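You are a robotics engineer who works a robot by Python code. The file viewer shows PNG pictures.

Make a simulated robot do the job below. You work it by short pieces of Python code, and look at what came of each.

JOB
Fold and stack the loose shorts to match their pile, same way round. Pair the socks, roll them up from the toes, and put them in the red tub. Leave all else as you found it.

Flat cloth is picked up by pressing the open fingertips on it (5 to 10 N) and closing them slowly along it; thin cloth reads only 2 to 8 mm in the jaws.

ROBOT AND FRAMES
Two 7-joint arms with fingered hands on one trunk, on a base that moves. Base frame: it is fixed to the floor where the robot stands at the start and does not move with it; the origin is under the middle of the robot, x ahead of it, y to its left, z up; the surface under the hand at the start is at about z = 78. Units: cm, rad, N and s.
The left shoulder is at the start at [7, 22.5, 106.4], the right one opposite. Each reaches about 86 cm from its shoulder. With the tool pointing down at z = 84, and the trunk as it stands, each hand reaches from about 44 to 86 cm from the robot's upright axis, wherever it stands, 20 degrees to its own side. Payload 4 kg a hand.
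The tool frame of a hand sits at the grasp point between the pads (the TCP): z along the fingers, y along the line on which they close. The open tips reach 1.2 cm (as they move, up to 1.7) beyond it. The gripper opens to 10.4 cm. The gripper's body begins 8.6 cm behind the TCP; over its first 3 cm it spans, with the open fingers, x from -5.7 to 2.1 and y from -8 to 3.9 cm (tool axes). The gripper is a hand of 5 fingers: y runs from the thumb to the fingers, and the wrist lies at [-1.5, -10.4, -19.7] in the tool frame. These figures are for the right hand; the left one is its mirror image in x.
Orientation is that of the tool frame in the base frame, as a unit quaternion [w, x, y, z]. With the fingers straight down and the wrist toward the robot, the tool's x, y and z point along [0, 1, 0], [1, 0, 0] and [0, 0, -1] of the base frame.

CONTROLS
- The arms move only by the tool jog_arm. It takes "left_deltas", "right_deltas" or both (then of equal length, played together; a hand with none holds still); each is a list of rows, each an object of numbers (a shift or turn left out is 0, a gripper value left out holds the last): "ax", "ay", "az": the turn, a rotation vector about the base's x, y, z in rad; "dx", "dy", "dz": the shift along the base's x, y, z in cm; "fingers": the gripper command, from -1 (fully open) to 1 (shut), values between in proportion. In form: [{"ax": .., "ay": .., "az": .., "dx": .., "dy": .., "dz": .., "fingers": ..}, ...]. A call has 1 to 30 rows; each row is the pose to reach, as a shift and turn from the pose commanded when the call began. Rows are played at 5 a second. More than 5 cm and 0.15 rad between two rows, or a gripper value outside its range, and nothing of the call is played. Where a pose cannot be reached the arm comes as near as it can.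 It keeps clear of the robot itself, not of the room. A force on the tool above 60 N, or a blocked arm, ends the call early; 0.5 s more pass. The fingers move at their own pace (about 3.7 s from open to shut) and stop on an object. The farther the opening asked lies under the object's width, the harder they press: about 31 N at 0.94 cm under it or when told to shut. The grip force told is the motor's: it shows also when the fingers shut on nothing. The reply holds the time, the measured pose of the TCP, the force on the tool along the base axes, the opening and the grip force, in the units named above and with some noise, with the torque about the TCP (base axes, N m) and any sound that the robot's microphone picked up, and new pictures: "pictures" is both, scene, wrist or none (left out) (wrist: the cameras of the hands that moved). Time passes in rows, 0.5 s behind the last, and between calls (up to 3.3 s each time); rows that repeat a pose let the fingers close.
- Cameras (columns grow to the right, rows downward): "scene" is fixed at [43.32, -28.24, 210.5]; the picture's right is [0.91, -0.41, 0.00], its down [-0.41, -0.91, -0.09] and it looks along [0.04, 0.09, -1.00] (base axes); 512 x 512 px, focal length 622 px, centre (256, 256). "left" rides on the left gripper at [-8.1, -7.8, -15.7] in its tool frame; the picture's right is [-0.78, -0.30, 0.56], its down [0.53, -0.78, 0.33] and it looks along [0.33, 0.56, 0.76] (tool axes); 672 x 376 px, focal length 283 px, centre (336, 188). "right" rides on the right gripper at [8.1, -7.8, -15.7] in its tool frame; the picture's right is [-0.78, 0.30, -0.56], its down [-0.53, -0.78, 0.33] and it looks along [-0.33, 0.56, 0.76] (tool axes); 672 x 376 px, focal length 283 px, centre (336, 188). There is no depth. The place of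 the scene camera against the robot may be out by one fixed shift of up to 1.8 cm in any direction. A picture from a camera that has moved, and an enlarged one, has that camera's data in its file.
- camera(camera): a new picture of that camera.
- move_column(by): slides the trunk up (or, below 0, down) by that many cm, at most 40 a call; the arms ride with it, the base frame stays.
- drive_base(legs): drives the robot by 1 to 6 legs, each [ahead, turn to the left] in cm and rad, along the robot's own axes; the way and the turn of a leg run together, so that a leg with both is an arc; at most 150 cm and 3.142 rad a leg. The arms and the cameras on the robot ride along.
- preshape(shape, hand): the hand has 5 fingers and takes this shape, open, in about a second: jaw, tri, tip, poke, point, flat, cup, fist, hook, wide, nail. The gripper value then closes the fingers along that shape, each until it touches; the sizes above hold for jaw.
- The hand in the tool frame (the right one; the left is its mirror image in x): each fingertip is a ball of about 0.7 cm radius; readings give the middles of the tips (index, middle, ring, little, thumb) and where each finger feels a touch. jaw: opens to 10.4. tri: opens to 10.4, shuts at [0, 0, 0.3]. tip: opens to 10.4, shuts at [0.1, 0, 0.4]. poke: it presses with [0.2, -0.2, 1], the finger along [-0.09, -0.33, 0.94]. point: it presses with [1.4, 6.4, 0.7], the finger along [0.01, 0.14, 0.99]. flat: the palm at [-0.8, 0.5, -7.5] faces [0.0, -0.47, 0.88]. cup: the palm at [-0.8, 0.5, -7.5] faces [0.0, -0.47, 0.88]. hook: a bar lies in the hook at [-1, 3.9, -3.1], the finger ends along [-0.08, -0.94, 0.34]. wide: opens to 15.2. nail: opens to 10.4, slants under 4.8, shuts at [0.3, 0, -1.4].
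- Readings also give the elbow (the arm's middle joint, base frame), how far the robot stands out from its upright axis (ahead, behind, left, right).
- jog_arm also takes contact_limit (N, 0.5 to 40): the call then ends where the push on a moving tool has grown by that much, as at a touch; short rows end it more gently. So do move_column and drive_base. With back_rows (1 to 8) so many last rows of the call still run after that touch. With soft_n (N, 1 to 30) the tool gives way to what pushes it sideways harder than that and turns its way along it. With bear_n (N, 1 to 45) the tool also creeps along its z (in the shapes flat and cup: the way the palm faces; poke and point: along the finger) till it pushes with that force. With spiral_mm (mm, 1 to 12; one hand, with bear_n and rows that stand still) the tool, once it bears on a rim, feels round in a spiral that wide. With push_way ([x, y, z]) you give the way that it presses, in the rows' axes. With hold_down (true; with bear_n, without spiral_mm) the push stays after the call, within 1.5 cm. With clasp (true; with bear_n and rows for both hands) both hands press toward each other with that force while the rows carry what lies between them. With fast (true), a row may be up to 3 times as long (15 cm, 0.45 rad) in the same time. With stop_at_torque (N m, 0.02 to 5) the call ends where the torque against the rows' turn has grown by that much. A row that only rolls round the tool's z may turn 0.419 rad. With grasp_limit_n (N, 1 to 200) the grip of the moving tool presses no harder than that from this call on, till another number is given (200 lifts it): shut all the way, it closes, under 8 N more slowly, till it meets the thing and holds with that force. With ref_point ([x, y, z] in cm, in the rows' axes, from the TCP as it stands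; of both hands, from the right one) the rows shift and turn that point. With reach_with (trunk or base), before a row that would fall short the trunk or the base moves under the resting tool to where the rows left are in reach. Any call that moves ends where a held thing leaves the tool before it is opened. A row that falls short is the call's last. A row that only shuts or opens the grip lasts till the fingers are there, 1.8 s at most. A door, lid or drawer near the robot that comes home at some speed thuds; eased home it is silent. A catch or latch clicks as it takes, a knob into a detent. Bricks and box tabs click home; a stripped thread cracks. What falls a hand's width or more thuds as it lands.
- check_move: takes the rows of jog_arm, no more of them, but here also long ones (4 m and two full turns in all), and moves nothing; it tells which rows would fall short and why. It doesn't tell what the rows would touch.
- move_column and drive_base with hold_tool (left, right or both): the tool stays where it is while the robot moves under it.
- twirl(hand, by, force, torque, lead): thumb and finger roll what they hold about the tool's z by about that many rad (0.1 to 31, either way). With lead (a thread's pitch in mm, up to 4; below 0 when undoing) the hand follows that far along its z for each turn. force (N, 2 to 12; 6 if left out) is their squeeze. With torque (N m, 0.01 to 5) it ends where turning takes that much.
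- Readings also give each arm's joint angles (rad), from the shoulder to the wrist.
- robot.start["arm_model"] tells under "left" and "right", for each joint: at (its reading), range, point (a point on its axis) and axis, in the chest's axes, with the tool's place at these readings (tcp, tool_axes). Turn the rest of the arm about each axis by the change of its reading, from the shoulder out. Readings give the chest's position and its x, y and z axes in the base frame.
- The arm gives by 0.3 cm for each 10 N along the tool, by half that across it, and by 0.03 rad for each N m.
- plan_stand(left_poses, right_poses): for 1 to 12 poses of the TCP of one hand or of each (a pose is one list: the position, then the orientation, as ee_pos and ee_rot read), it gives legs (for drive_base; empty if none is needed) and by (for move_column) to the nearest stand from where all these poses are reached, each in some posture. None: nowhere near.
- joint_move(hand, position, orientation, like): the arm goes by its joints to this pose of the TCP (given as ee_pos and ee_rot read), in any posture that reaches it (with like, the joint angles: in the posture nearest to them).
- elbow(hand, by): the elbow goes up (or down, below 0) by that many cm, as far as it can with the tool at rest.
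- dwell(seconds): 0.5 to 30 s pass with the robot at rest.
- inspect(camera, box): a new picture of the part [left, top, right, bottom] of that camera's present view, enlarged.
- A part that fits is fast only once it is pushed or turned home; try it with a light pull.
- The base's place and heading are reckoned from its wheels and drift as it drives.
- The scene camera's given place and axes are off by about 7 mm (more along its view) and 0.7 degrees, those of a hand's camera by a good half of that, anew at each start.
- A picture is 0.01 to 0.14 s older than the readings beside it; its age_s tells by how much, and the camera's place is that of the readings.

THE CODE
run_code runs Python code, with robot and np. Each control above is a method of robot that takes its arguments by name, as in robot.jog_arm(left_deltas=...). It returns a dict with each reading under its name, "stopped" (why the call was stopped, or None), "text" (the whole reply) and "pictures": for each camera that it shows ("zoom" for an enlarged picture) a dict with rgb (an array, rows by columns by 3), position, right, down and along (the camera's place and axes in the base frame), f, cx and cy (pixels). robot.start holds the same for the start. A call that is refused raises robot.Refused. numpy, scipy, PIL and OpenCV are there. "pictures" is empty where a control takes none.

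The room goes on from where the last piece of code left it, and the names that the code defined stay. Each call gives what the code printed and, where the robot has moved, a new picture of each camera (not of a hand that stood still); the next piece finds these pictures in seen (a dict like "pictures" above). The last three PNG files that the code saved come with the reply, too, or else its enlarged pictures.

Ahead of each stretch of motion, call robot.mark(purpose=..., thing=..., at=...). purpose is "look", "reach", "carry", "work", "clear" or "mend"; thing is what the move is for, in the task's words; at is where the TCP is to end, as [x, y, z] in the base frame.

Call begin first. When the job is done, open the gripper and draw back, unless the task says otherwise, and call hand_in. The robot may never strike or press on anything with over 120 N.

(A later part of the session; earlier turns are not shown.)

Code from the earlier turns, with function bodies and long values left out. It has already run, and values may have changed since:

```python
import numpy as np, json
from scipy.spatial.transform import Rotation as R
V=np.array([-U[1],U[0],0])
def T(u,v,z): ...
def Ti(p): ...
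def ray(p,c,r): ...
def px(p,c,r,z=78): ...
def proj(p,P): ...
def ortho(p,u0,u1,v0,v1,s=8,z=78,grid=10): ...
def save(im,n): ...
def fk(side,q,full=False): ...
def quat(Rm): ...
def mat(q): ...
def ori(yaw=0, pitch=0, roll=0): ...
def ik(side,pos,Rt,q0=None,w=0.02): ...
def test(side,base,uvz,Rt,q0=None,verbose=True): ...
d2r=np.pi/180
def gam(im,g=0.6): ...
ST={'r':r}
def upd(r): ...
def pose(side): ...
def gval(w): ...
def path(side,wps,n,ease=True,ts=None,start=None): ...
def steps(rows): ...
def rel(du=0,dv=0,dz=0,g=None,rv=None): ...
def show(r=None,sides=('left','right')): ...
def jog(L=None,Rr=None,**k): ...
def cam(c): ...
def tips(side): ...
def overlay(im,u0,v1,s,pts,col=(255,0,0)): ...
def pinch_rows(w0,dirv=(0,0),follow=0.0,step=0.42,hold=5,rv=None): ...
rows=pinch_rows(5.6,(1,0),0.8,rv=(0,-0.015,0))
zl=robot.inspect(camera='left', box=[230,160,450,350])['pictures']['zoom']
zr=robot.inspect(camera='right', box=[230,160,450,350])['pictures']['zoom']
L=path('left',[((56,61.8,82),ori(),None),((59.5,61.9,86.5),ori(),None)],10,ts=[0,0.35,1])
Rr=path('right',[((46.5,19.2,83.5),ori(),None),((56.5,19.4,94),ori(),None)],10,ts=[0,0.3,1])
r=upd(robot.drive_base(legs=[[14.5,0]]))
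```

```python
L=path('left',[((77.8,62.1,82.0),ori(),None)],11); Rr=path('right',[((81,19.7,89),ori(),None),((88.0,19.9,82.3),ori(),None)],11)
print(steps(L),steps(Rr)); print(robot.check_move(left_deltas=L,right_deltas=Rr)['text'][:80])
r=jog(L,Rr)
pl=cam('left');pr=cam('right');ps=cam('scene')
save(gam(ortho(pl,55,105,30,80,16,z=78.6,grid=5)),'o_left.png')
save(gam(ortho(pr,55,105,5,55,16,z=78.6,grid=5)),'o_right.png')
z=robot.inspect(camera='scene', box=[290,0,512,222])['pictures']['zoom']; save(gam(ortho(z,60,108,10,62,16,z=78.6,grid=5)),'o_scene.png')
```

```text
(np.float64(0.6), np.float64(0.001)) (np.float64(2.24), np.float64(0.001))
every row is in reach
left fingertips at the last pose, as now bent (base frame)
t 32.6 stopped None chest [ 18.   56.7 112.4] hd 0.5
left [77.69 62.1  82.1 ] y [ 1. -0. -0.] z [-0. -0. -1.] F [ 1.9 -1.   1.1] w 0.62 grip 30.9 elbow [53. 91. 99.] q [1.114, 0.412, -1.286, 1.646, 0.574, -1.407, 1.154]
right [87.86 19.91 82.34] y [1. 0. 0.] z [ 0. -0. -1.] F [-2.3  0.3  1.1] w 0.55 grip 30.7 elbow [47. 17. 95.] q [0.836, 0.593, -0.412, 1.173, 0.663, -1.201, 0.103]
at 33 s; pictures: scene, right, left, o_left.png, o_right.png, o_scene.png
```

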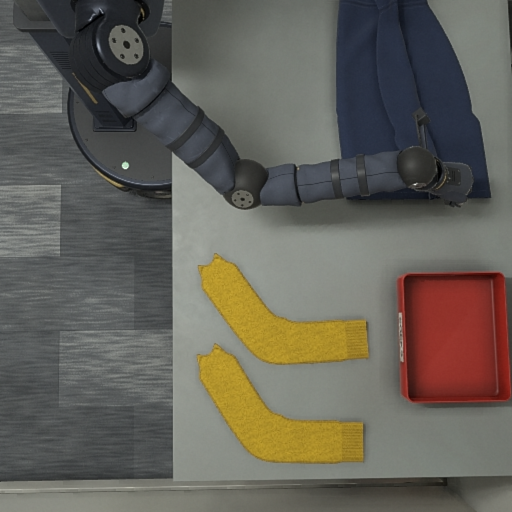

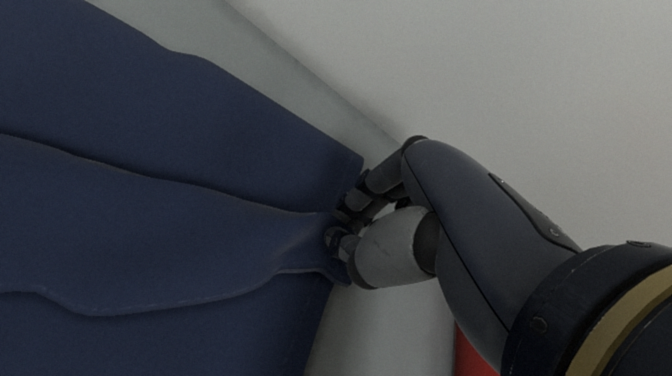

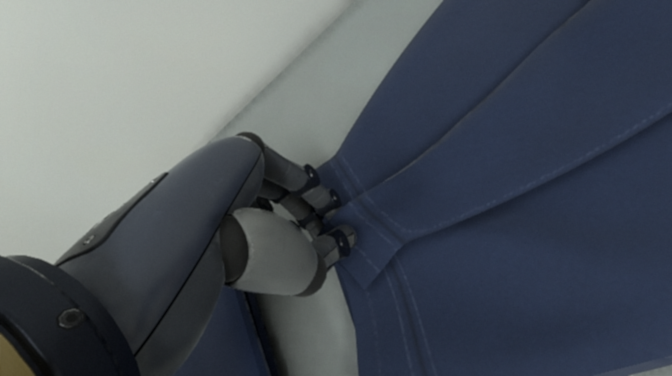

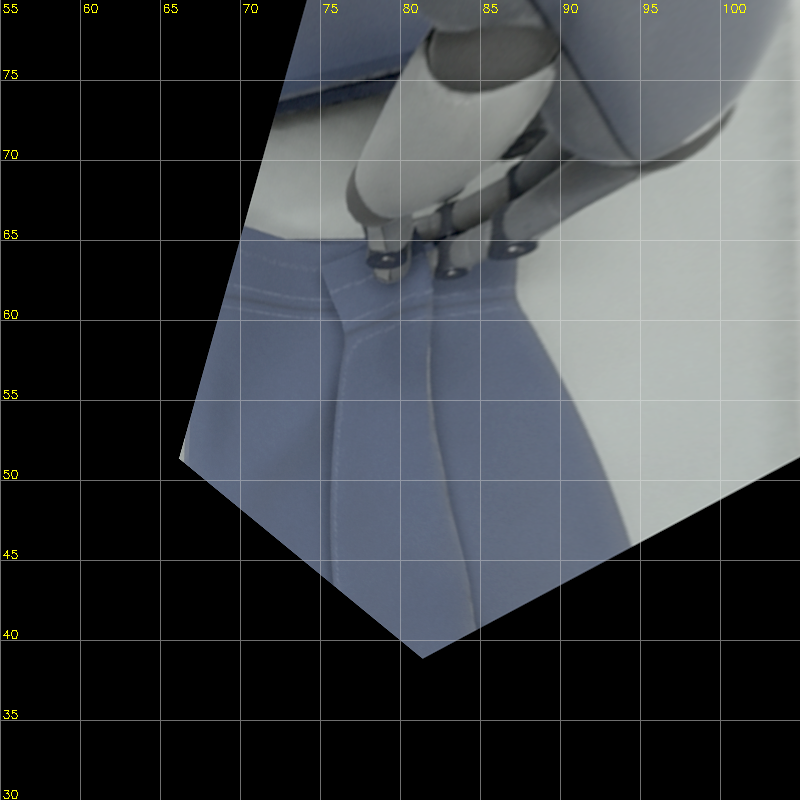

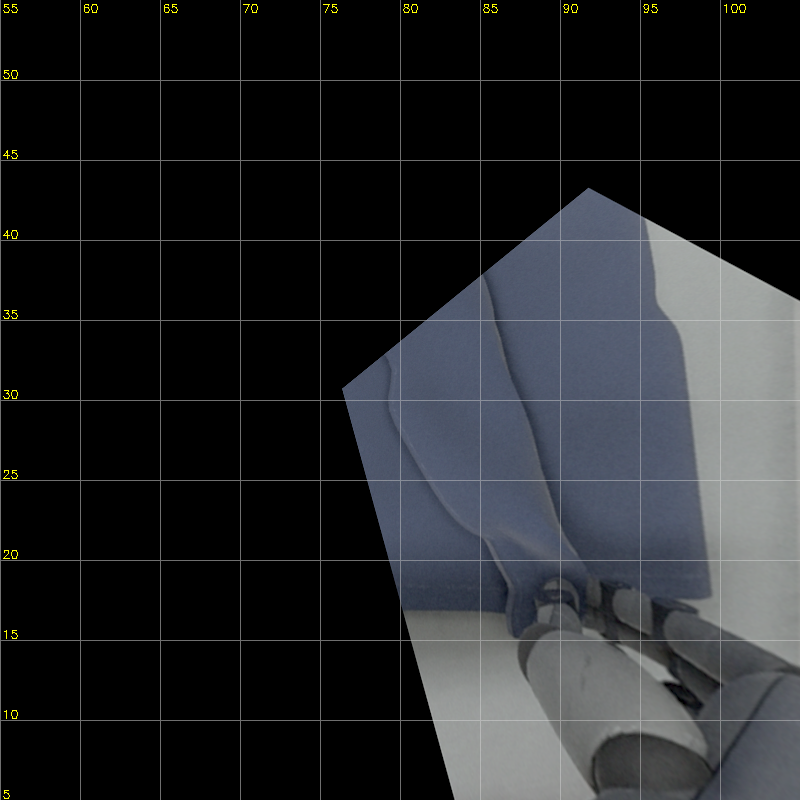

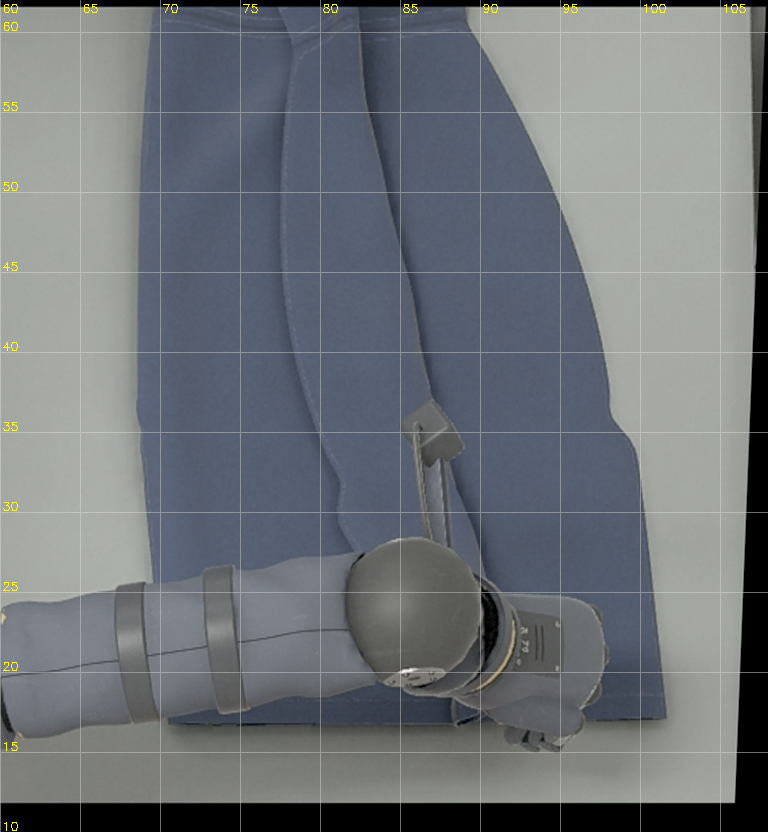

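```python
L=path('left',[((79.4,62.1,80.9),ori(),None)],4); Rr=path('right',[((90.9,19.9,80.9),ori(),None)],4)
r=jog(L,Rr)
robot.mark(purpose='clear',thing='the loose shorts, letting go of the folded-over edge',at=list(T(95.5,20,86)))
L=path('left',[((80.2,62.1,80.8),None,3.5),((85.5,62.1,80.8),None,6),((86,62.1,87),None,6)],15,ts=[0,0.3,0.7,1],ease=False)
Rr=path('right',[((91.7,19.9,80.8),None,3.5),((96.0,20.3,80.8),ori(pitch=0.1),6),((96.0,21,87),ori(pitch=0.1),6)],15,ts=[0,0.3,0.7,1],ease=False)
print(steps(L),steps(Rr)); print(robot.check_move(left_deltas=L,right_deltas=Rr)['text'][:200])
r=jog(L,Rr)
z=robot.inspect(camera='scene', box=[290,0,512,222])['pictures']['zoom']; save(gam(ortho(z,60,108,10,62,16,z=78.6,grid=5)),'o_scene.png')
```

```text
t 33.8 stopped None chest [ 18.   56.7 112.4] hd 0.5
left [79.35 62.1  80.86] y [1.   0.   0.01] z [ 0.01 -0.   -1.  ] F [ 0.7 -0.3  0.8] w 0.59 grip 30.8 elbow [53. 90. 99.] q [1.103, 0.387, -1.29, 1.566, 0.555, -1.358, 1.136]
right [90.89 19.95 80.91] y [1. 0. 0.] z [ 0. -0. -1.] F [-3.5 -0.6 -1.9] w 0.55 grip 31.2 elbow [50. 19. 96.] q [0.927, 0.517, -0.436, 0.956, 0.651, -1.114, 0.024]
(np.float64(1.97), np.float64(0.0)) (np.float64(1.99), np.float64(0.024))
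every row is in reach
left fingertips at the last pose, as now bent (base frame): [[105.0, 20.4, 86.6], [105.2, 22.2, 86.8], [105.5, 23.8, 87.1], [106.4, 25.2, 88.3], [103.6, 21.1, 87.2]]
right finger
t 37.9 stopped None chest [ 17.9  56.7 112.3] hd 0.5
left [85.98 62.12 87.03] y [1.   0.   0.01] z [ 0.01 -0.   -1.  ] F [ 0.5  0.  -1. ] w 5.81 grip 0.0 elbow [ 55.  87. 103.] q [1.246, 0.284, -1.222, 1.302, 0.675, -1.328, 0.956]
right [95.95 20.94 87.11] y [0.99 0.   0.1 ] z [ 0.1   0.   -0.99] F [-0.9  0.9 -0.6] w 5.89 grip 0.0 elbow [ 53.  21. 100.] q [1.101, 0.44, -0.436, 0.785, 0.621, -1.049, -0.028]
at 38 s; pictures: scene, right, left, o_scene.png
```

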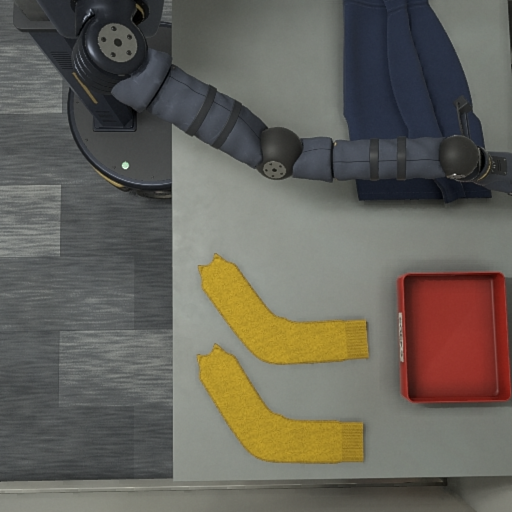

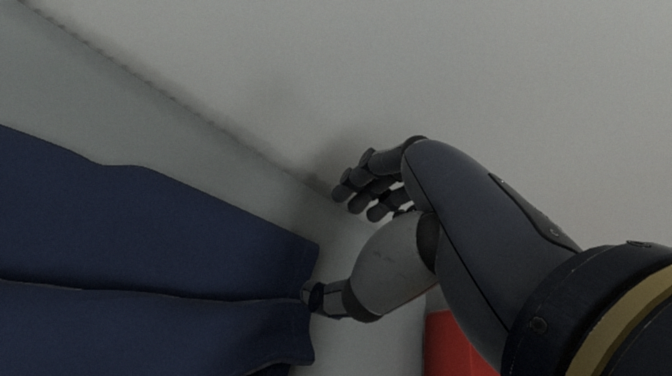

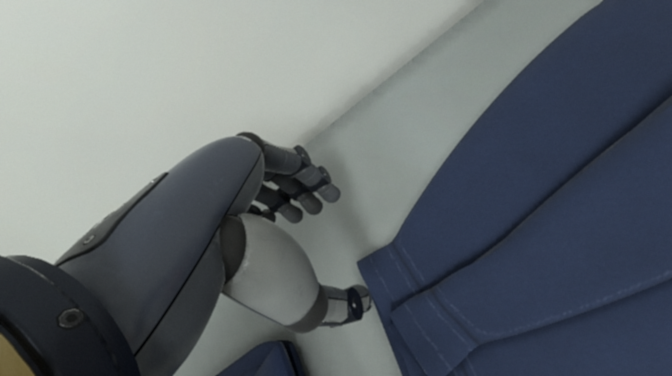

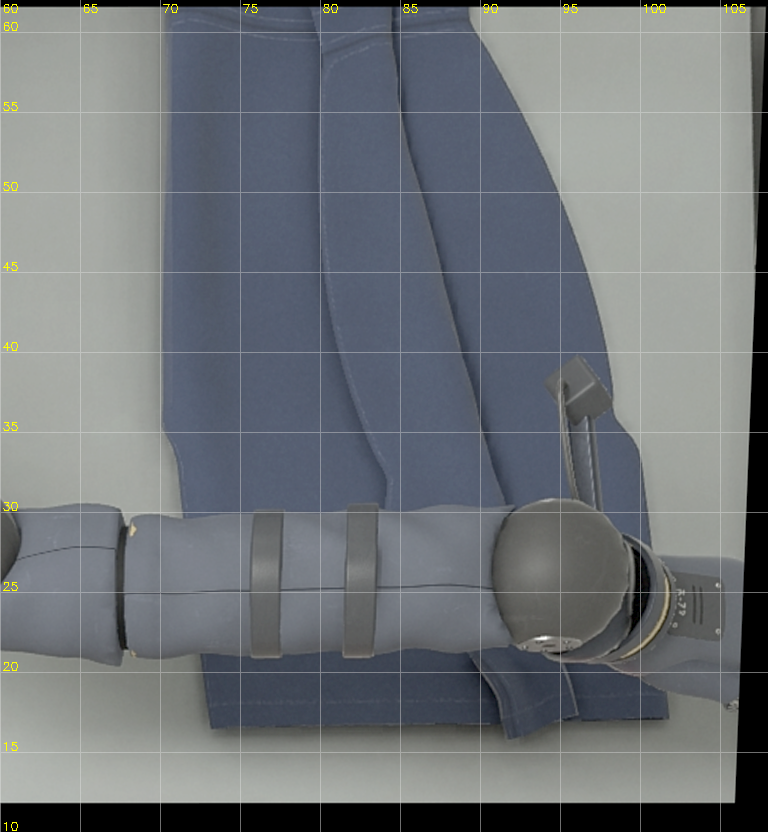

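```python
show()
pl=cam('left');pr=cam('right')
save(gam(ortho(pl,60,108,30,75,16,z=79,grid=5)),'o_left.png')
save(gam(ortho(pr,60,108,5,50,16,z=79,grid=5)),'o_right.png')
z=robot.inspect(camera='left', box=[340,160,672,376])['pictures']['zoom']; save(gam(z['rgb']),'z1.png')
# wall foot from both hand cameras
print(px(pr,150,80),px(pr,300,178),px(pl,400,70),px(pl,330,130))
```

```text
t 37.9 stopped None chest [ 17.9  56.7 112.3] hd 0.5
left [85.98 62.12 87.03] y [1.   0.   0.01] z [ 0.01 -0.   -1.  ] F [ 0.5  0.  -1. ] w 5.81 grip 0.0 elbow [ 55.  87. 103.] q [1.246, 0.284, -1.222, 1.302, 0.675, -1.328, 0.956]
right [95.95 20.94 87.11] y [0.99 0.   0.1 ] z [ 0.1   0.   -0.99] F [-0.9  0.9 -0.6] w 5.89 grip 0.0 elbow [ 53.  21. 100.] q [1.101, 0.44, -0.436, 0.785, 0.621, -1.049, -0.028]
[106.12428263  38.81908646  78.        ] [106.32119436  22.17251714  78.        ] [105.39128218  52.00344354  78.        ] [104.64220253  62.97229003  78.        ]
at 38 s; pictures: o_left.png, o_right.png, z1.png
```

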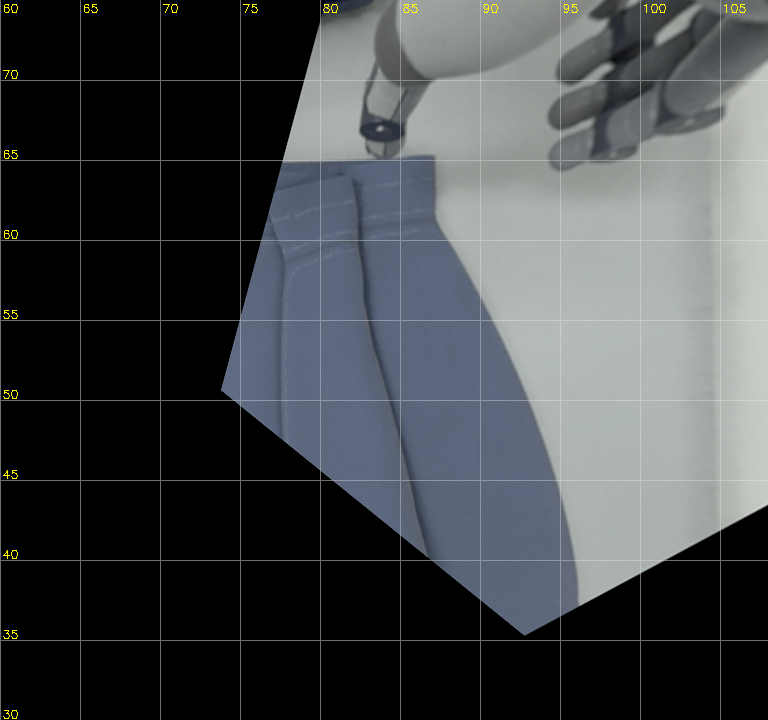

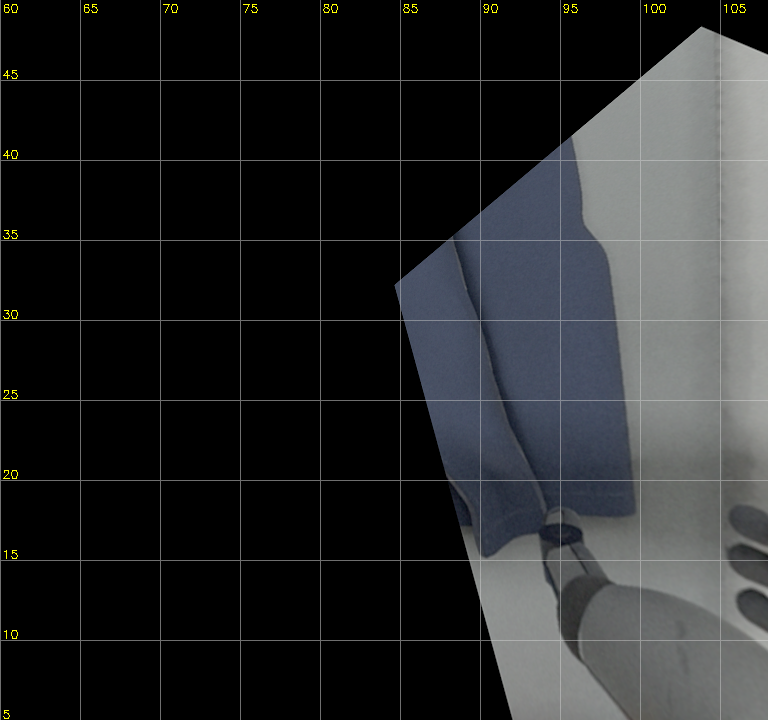

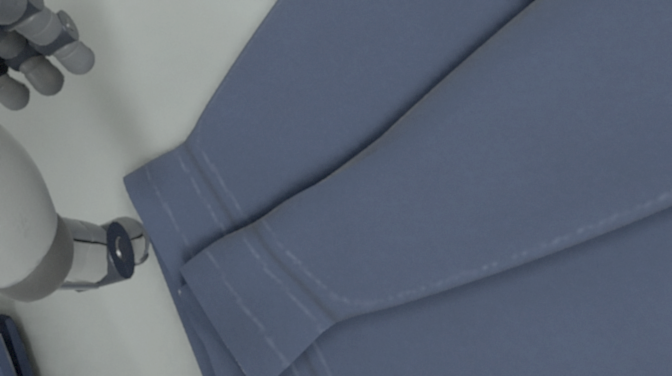

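```python
def rot(axis,a): return R.from_rotvec(np.array(axis)*a).as_matrix()
def level(side,yaw,lean,ft):
    # orientation with the thumb and the lowest finger at one height; returns R and how far the ball bottoms hang under the TCP
    ft=np.array(ft); best=None
    for p in np.linspace(-0.1,0.1,201):
        Rm=rot(V,-lean)@ori(yaw,p); zz=(ft@Rm.T)[:,2]
        e=abs(zz[4]-zz[:4].min())
        if best is None or e<best[0]: best=(e,Rm,-zz.min()+0.7,p)
    return best[1],best[2]
RL,hl=level('left',-np.pi/2,18*d2r,robot.start['left_fingertips']); RR,hr=level('right',np.pi/2,18*d2r,robot.start['right_fingertips'])
print(hl,hr)
L=path('left',[((65.5,53,85),RL,10.4)],16); Rr=path('right',[((68,29,85),RR,10.4)],16)
print(steps(L),steps(Rr)); print(robot.check_move(left_deltas=L,right_deltas=Rr)['text'][:200])
ql=ST['r']['left_joint angles'];qr=ST['r']['right_joint angles']
for u in (75.5,91): ql,_=test('left',(28,56.7,0.01,112.4),(u,53,80),RL,ql)
for u in (78,96): qr,_=test('right',(28,56.7,0.01,112.4),(u,29,80),RR,qr)
```

```text
1.01402088307916 0.9962988058442253
(np.float64(1.75), np.float64(0.125)) (np.float64(2.27), np.float64(0.123))
every row is in reach
left fingertips at the last pose, as now bent (base frame): [[79.5, 18.4, 84.5], [81.0, 17.8, 85.1], [82.3, 17.2, 85.9], [83.2, 16.5, 87.6], [83.1, 25.0, 84.7]]
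right fingertips 
left (28, 56.7, 0.01, 112.4) (75.5, 53, 80) err 0.00 q [ 1.17  0.5  -1.51  1.86  1.06 -0.82 -0.28] elbow [ 62.  94. 101.] reach 42
left (28, 56.7, 0.01, 112.4) (91, 53, 80) err 0.00 q [ 1.18  0.26 -1.33  1.17  1.47 -0.87 -0.93] elbow [ 65.  86. 101.] reach 56
right (28, 56.7, 0.01, 112.4) (78, 29, 80) err 0.00 q [ 0.37  0.96 -0.38  1.77  1.56 -1.23 -1.33] elbow [44.  8. 95.] reach 44
right (28, 56.7, 0.01, 112.4) (96, 29, 80) err 0.00 q [ 0.97  0.52 -0.52  0.84  1.4  -1.4  -1.7 ] elbow [60. 19. 97.] reach 60
at 38 s; pictures: scene
```

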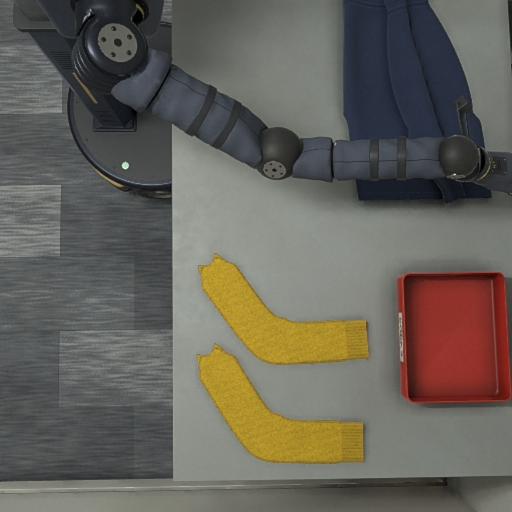

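```python
robot.mark(purpose='mend',thing='the loose shorts, turning out the doubled-back side edge',at=list(T(78,29,80)))
r=jog(L,Rr)
r=upd(robot.drive_base(legs=[[9.8,0]])); show()
print(tips('left').round(2),tips('right').round(2))
pl=cam('left');pr=cam('right')
save(overlay(gam(ortho(pl,60,108,25,75,16,z=79,grid=5)),60,75,16,np.r_[tips('left'),tips('right')]),'o_left.png')
save(overlay(gam(ortho(pr,60,108,10,60,16,z=79,grid=5)),60,60,16,np.r_[tips('left'),tips('right')]),'o_right.png')
```

```text
t 41.6 stopped None chest [ 18.   56.7 112.3] hd 0.5
left [65.55 52.97 85.06] y [-0.   -1.    0.01] z [ 0.32 -0.02 -0.95] F [ 1.4 -0.2  1.4] w 9.63 grip 0.0 elbow [ 53.  94. 104.] q [1.267, 0.508, -1.48, 1.918, 1.133, -0.895, -0.239]
right [68.03 29.   84.96] y [-0.    1.    0.02] z [ 0.31  0.02 -0.95] F [-0.1 -1.9  1.1] w 9.71 grip 0.1 elbow [35.  8. 95.] q [0.433, 0.944, -0.293, 1.826, 1.555, -1.361, -1.237]
t 43.1 stopped None chest [ 27.9  56.8 112.3] hd 0.5
left [75.47 53.05 84.97] y [-0.   -1.    0.02] z [ 0.31 -0.02 -0.95] F [1.  0.7 1.7] w 9.63 grip 0.0 elbow [ 63.  94. 104.] q [1.267, 0.508, -1.48, 1.916, 1.133, -0.895, -0.239]
right [77.97 29.09 84.87] y [0.   1.   0.02] z [ 0.3   0.02 -0.95] F [-0.3  0.6  0.7] w 9.71 grip 0.0 elbow [45.  8. 95.] q [0.435, 0.942, -0.293, 1.826, 1.555, -1.361, -1.236]
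[[74.98 47.21 84.58]
 [76.68 47.14 85.03]
 [78.15 47.04 85.81]
 [79.04 47.37 88.16]
 [75.6  58.96 84.64]] [[77.49 34.85 84.55]
 [79.14 35.01 84.95]
 [80.55 35.1  85.82]
 [81.49 34.76 88.1 ]
 [78.01 23.09 84.61]]
at 43 s; pictures: scene, right, left, o_left.png, o_right.png
```

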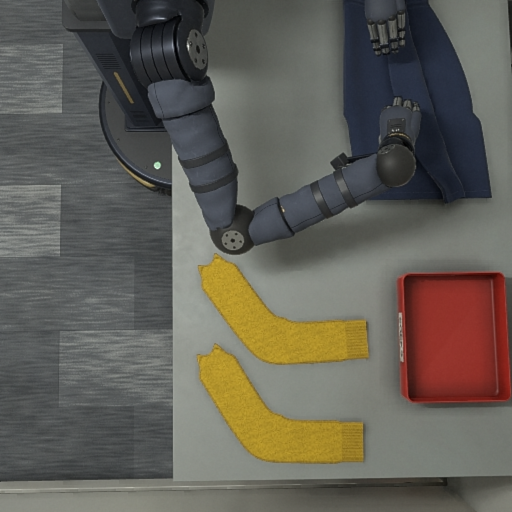

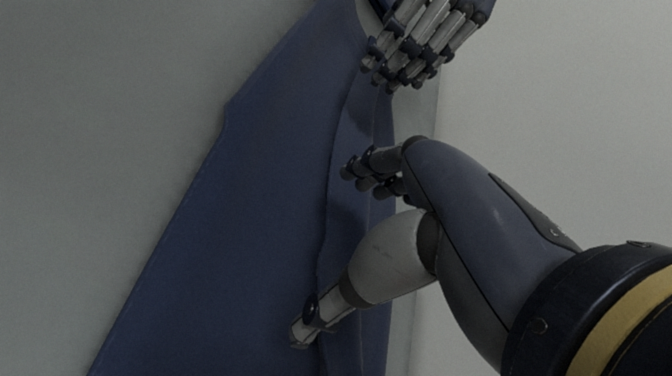

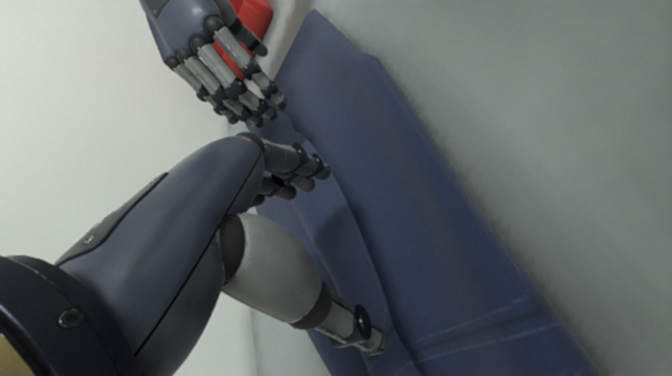

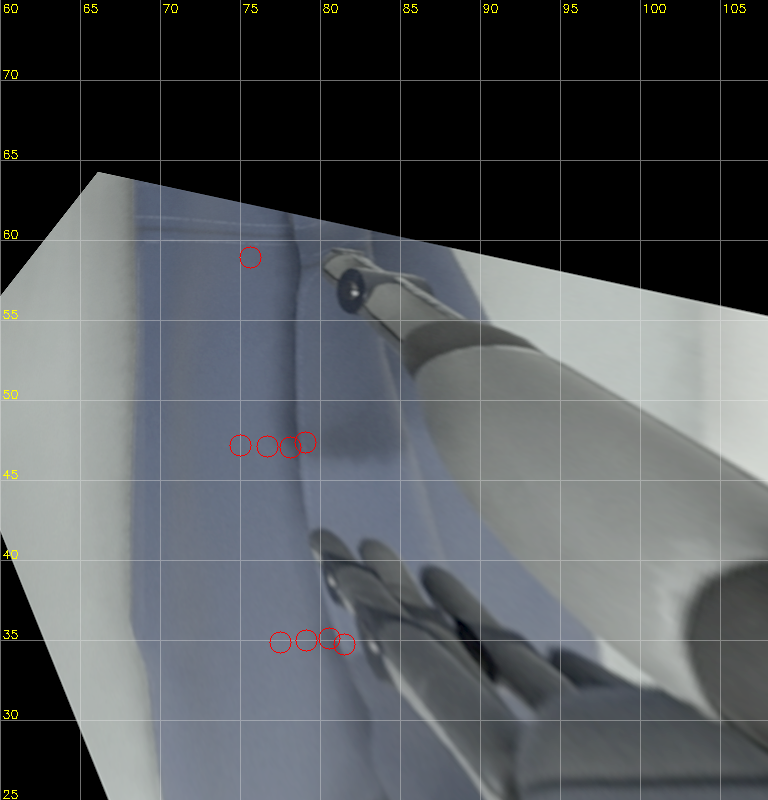

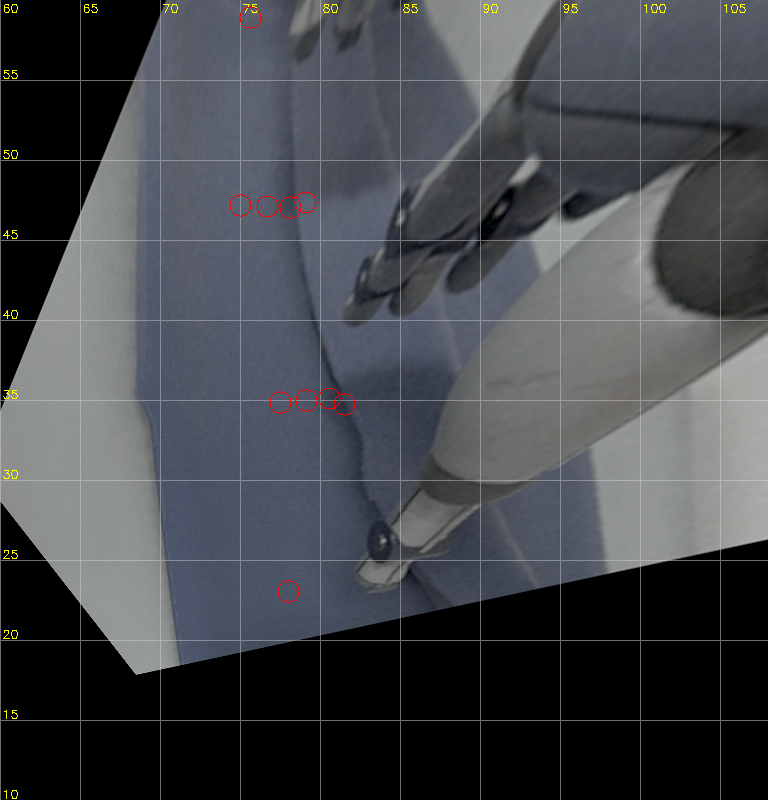

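```python
robot.mark(purpose='mend',thing='the loose shorts, turning out the doubled-back side edge',at=list(T(96,29,80)))
L=path('left',[((75.5,53,80.0),RL,None)],6); Rr=path('right',[((78.3,29,79.98),RR,None)],6)
r=jog(L,Rr)
print(tips('left').round(2)[[0,4]],tips('right').round(2)[[0,4]])
if max(r['left_ft_force'][2],r['right_ft_force'][2])<4:
    L=[rel(0.8*(i+1)) for i in range(9)]; Rr=[rel(1.0*(i+1)) for i in range(9)]
    r=jog(L,Rr)
```

```text
t 44.8 stopped None chest [ 27.8  56.8 112.3] hd 0.5
left [75.4  53.02 80.06] y [-0.   -1.    0.02] z [ 0.32 -0.02 -0.95] F [ 1.8 -0.3  2.3] w 9.63 grip 0.0 elbow [ 62.  94. 101.] q [1.178, 0.497, -1.522, 1.862, 1.047, -0.824, -0.264]
right [78.17 29.04 80.03] y [-0.01  1.    0.02] z [ 0.31  0.02 -0.95] F [ 0.4 -0.6  1.7] w 9.71 grip 0.0 elbow [44.  9. 93.] q [0.363, 0.904, -0.318, 1.761, 1.515, -1.29, -1.34]
[[74.91 47.19 79.65]
 [75.53 58.94 79.75]] [[77.64 34.8  79.7 ]
 [78.27 23.05 79.77]]
t 47.1 stopped None chest [ 27.8  56.8 112.3] hd 0.5
left [82.66 52.99 80.05] y [-0.   -1.    0.02] z [ 0.31 -0.02 -0.95] F [-0.7 -0.1  0.7] w 9.63 grip 0.1 elbow [ 63.  91. 102.] q [1.215, 0.419, -1.489, 1.58, 1.279, -0.784, -0.543]
right [87.25 29.04 80.02] y [-0.01  1.    0.02] z [ 0.31  0.02 -0.95] F [-1.8  1.4  0.5] w 9.71 grip 0.0 elbow [52. 13. 94.] q [0.67, 0.717, -0.44, 1.375, 1.452, -1.381, -1.473]
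at 47 s; pictures: scene, right, left
```

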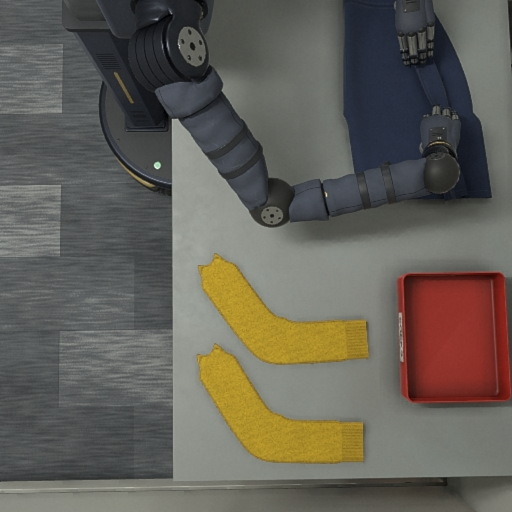

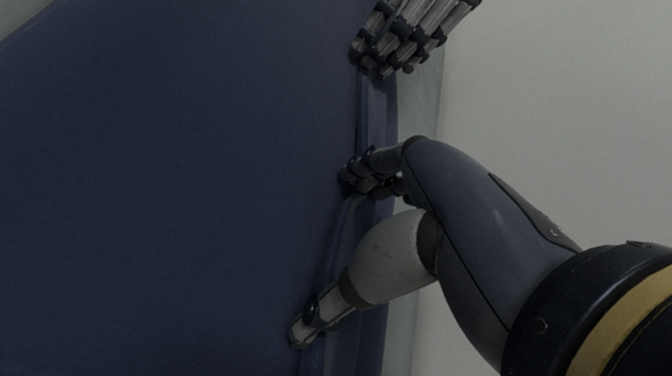

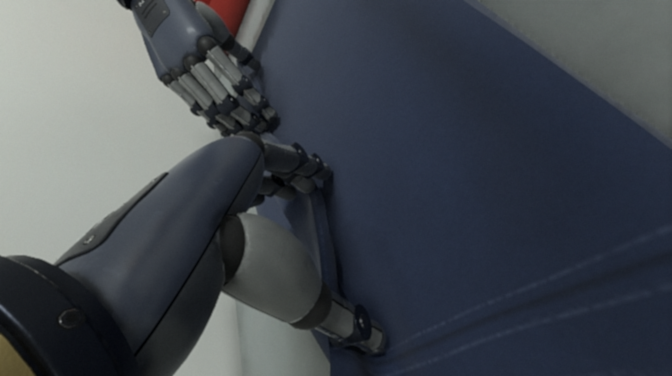

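```python
L=[rel(1.0*(i+1)) for i in range(10)]+[rel(10.3,0,1.2),rel(10.3,0,3),rel(10.3,0,4.5)]
Rr=[rel(0.95*(i+1)) for i in range(10)]+[rel(9.7,0,1.2),rel(9.7,0,3),rel(9.7,0,4.5)]
print(robot.check_move(left_deltas=L,right_deltas=Rr)['text'][:100])
r=jog(L,Rr)
z=robot.inspect(camera='scene', box=[290,0,512,222])['pictures']['zoom']; save(gam(ortho(z,60,108,10,62,16,z=78.6,grid=5)),'o_scene.png')
pl=cam('left');pr=cam('right')
save(gam(ortho(pl,60,108,20,70,16,z=78.7,grid=5)),'o_left.png')
save(gam(ortho(pr,60,108,15,70,16,z=78.7,grid=5)),'o_right.png')
```

```text
every row is in reach
left fingertips at the last pose, as now bent (base frame): [[103.6, 5.4, 84.2
t 52.1 stopped None chest [ 27.7  56.8 112.2] hd 0.5
left [92.88 52.97 84.57] y [-0.   -1.    0.02] z [ 0.31 -0.02 -0.95] F [-0.1 -0.3 -0.2] w 9.63 grip 0.0 elbow [ 66.  86. 104.] q [1.319, 0.239, -1.4, 1.11, 1.599, -0.885, -0.946]
right [96.9  28.98 84.54] y [-0.01  1.    0.02] z [ 0.31  0.02 -0.95] F [-1.2 -0.1 -0.4] w 9.71 grip 0.1 elbow [61. 19. 99.] q [1.058, 0.508, -0.518, 0.831, 1.381, -1.464, -1.658]
at 53 s; pictures: scene, right, left, o_scene.png, o_left.png, o_right.png
```

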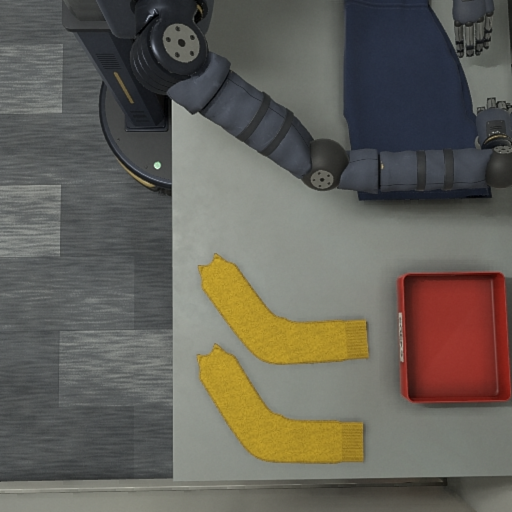

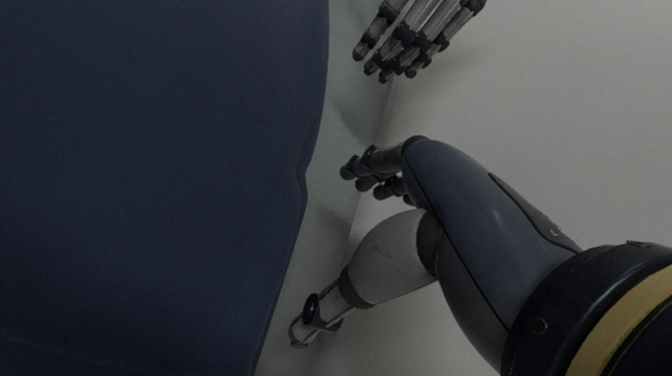

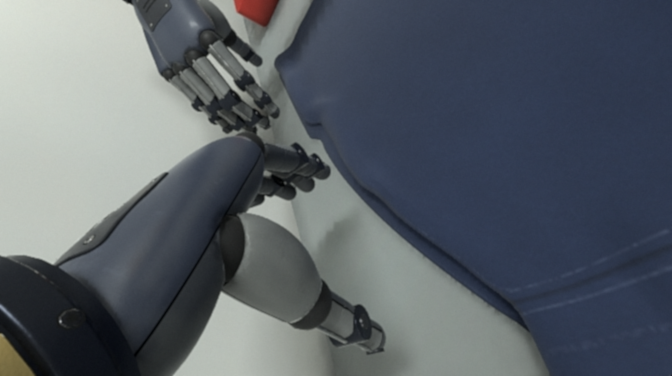

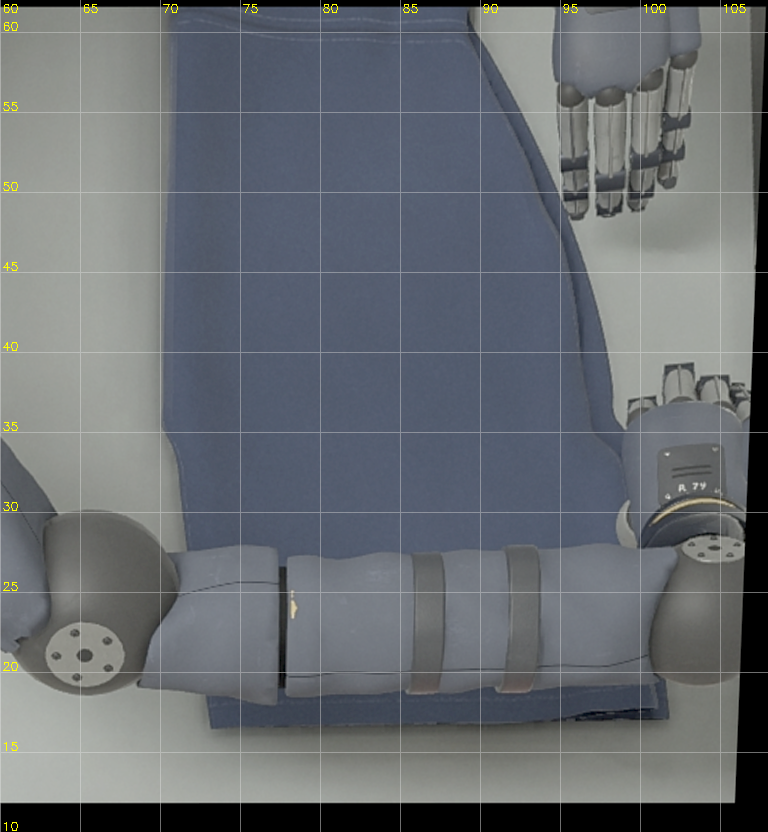

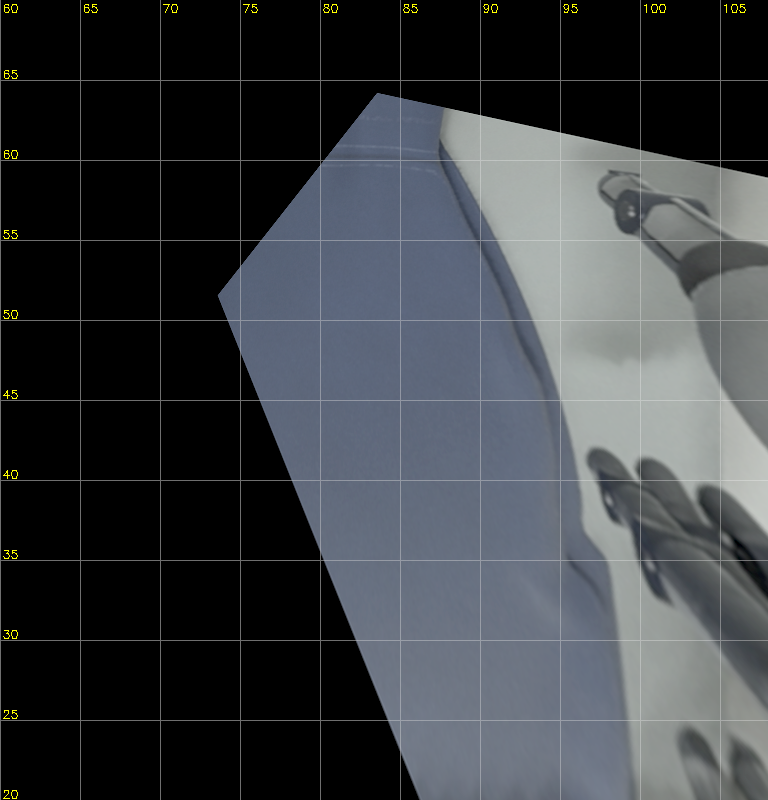

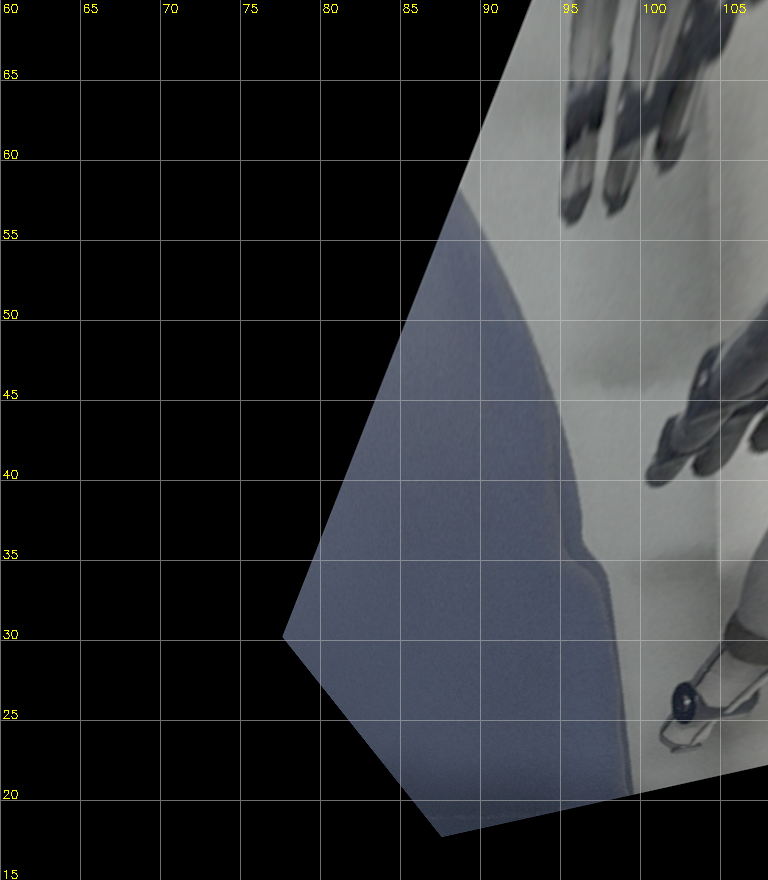

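```python
robot.mark(purpose='reach',thing='the loose shorts, at the cross-fold line',at=list(T(90.7,38.5,79.8)))
RL=ori(-np.pi/2+0.01,0.012); RR=ori(np.pi/2+0.01,0.012)
L=path('left',[((75,40.5,84),RL,8.2),((72.2,38.4,80.9),RL,8.2)],12,ts=[0,0.7,1]); Rr=path('right',[((91.5,36.5,84),RR,8.2),((90.6,38.6,80.9),RR,8.2)],12,ts=[0,0.7,1])
print(steps(L),steps(Rr)); c=robot.check_move(left_deltas=L,right_deltas=Rr)['text']; print(c[:100])
if c.startswith('every'):
    r=jog(L,Rr)
    print(tips('left').round(2),tips('right').round(2))
    pl=cam('left');pr=cam('right')
    save(overlay(gam(ortho(pl,60,108,10,60,16,z=78.8,grid=5)),60,60,16,np.r_[tips('left'),tips('right')]),'o_left.png')
    save(overlay(gam(ortho(pr,60,108,25,75,16,z=78.8,grid=5)),60,75,16,np.r_[tips('left'),tips('right')]),'o_right.png')
```

```text
(np.float64(3.31), np.float64(0.055)) (np.float64(1.35), np.float64(0.055))
every row is in reach
left fingertips at the last pose, as now bent (base frame): [[78.7, 0.5, 80.7]
t 55.6 stopped None chest [ 27.8  56.8 112.2] hd 0.5
left [72.16 38.43 80.88] y [ 0.01 -1.    0.01] z [-0.   -0.01 -1.  ] F [2.5 0.1 2.3] w 8.15 grip 0.0 elbow [ 66.  79. 102.] q [1.269, 0.047, -1.559, 1.438, 1.415, -0.883, -0.23]
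right [90.56 38.62 80.89] y [-0.01  1.    0.01] z [-0.    0.01 -1.  ] F [-0.3 -0.1  0.6] w 8.23 grip 0.0 elbow [62. 23. 97.] q [0.99, 0.398, -0.595, 0.949, 1.358, -1.588, -1.304]
[[71.56 33.61 80.53]
 [73.28 33.64 80.57]
 [74.85 33.57 80.81]
 [76.53 33.54 82.43]
 [72.13 43.29 80.51]] [[89.89 43.69 80.52]
 [91.63 43.46 80.64]
 [93.42 43.52 80.84]
 [94.76 43.65 82.56]
 [90.62 33.73 80.52]]
at 56 s; pictures: scene, right, left, o_left.png, o_right.png
```

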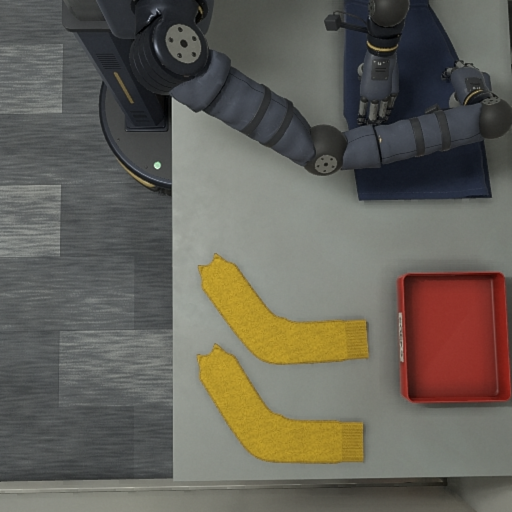

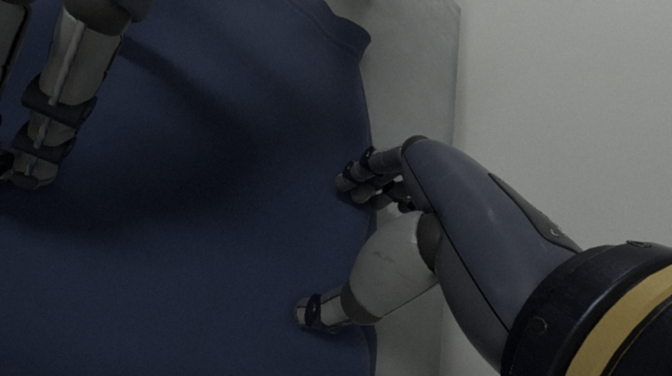

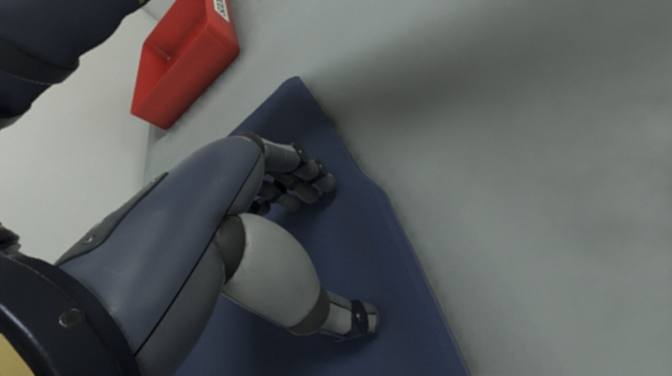

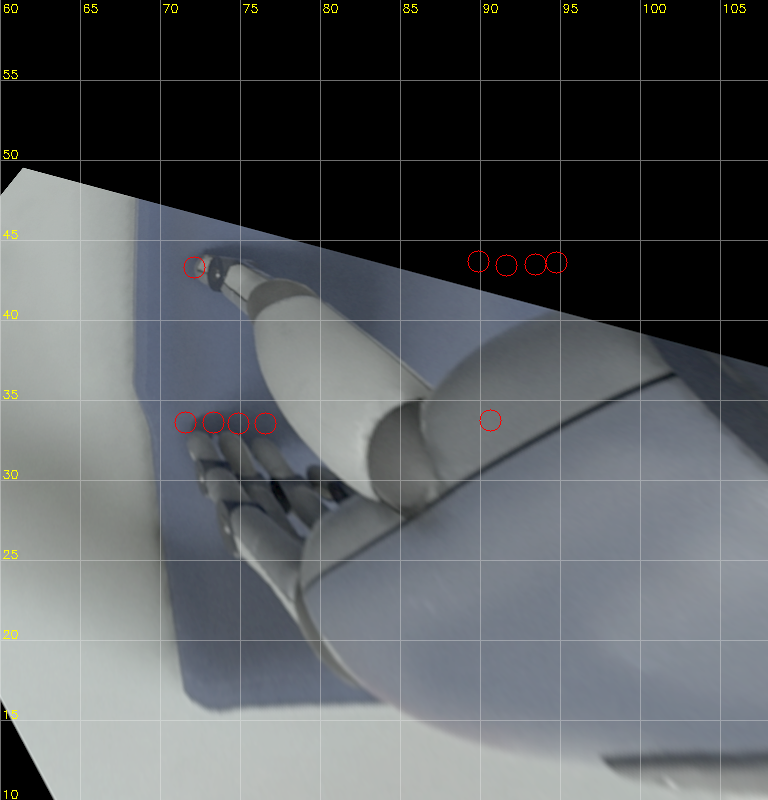

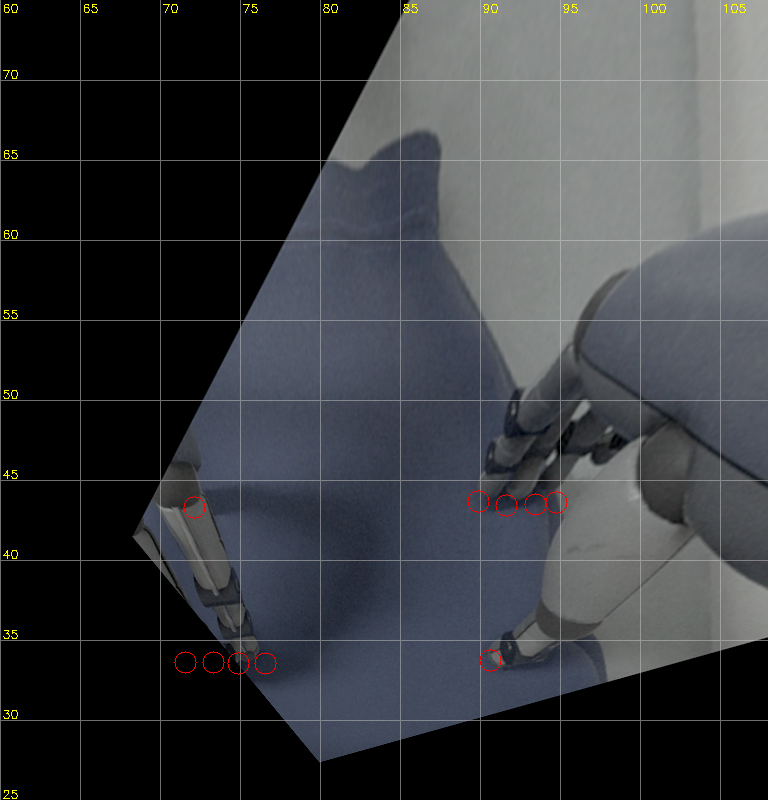

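```python
rows=[rel(0,0,-0.4),rel(0,0,-0.7)]+[rel(0,0,-0.7)]*7
r=jog(rows,rows,bear_n=8)
if min(r['left_ft_force'][2],r['right_ft_force'][2])>4:
    rows=pinch_rows(8.2)
    r=jog(rows,rows,bear_n=8)
    print(r['left_fingertips'],r['right_fingertips'])
    zl=robot.inspect(camera='left', box=[200,120,480,350])['pictures']['zoom']
    zr=robot.inspect(camera='right', box=[200,120,480,350])['pictures']['zoom']
    save(gam(zl['rgb']),'z1.png'); save(gam(zr['rgb']),'z2.png')
    z=robot.inspect(camera='scene', box=[290,0,512,222])['pictures']['zoom']; save(gam(ortho(z,60,108,10,62,16,z=78.6,grid=5)),'o_scene.png')
```

```text
t 57.9 stopped None chest [ 27.6  56.8 112.2] hd 0.5
left [72.15 38.39 79.48] y [ 0.01 -1.    0.01] z [-0.   -0.01 -1.  ] F [0.5 0.1 5.8] w 8.15 grip 0.1 elbow [ 66.  79. 102.] q [1.241, 0.042, -1.569, 1.417, 1.403, -0.864, -0.251]
right [90.59 38.72 79.48] y [-0.01  1.    0.01] z [ 0.    0.01 -1.  ] F [0.2 0.4 7.5] w 8.35 grip 8.4 elbow [62. 23. 96.] q [0.976, 0.387, -0.597, 0.923, 1.349, -1.562, -1.333]
  | left_mean force: [0.82, -1.03, 3.22]
  | right_mean force: [0.02, 0.09, 7.22]
t 69.6 stopped None chest [ 27.6  56.8 112.2] hd 0.5
left [72.12 38.36 79.43] y [ 0.   -1.    0.02] z [ 0.   -0.02 -1.  ] F [ 0.3 -1.3  8.3] w 1.13 grip 30.9 elbow [ 66.  79. 101.] q [1.236, 0.044, -1.566, 1.415, 1.401, -0.86, -0.258]
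right [90.63 38.79 79.54] y [-0.01  1.    0.02] z [ 0.    0.02 -1.  ] F [-0.9  1.2  8.7] w 0.74 grip 30.6 elbow [62. 23. 96.] q [0.977, 0.386, -0.593, 0.918, 1.351, -1.562, -1.339]
  | left_mean force: [0.89, -1.47, 7.72]
  | right_mean force: [-0.43, 1.26, 7.67]
[[-0.53, 1.38, 0.35], [1.07, 1.26, 0.26], [2.72, 1.02, 0.1], [4.24, 0.96, -1.15], [-0.13, -0.59, 0.05]] [[1.51, 0.9, 0.28], [-1.12, 1.29, 0.4], [-2.79, 0.82, 0.1], [-4.34, 0.93, -1.18], [0.31, -0.57, 0.11]]
at 70 s; pictures: scene, right, left, z1.png, z2.png, o_scene.png
```

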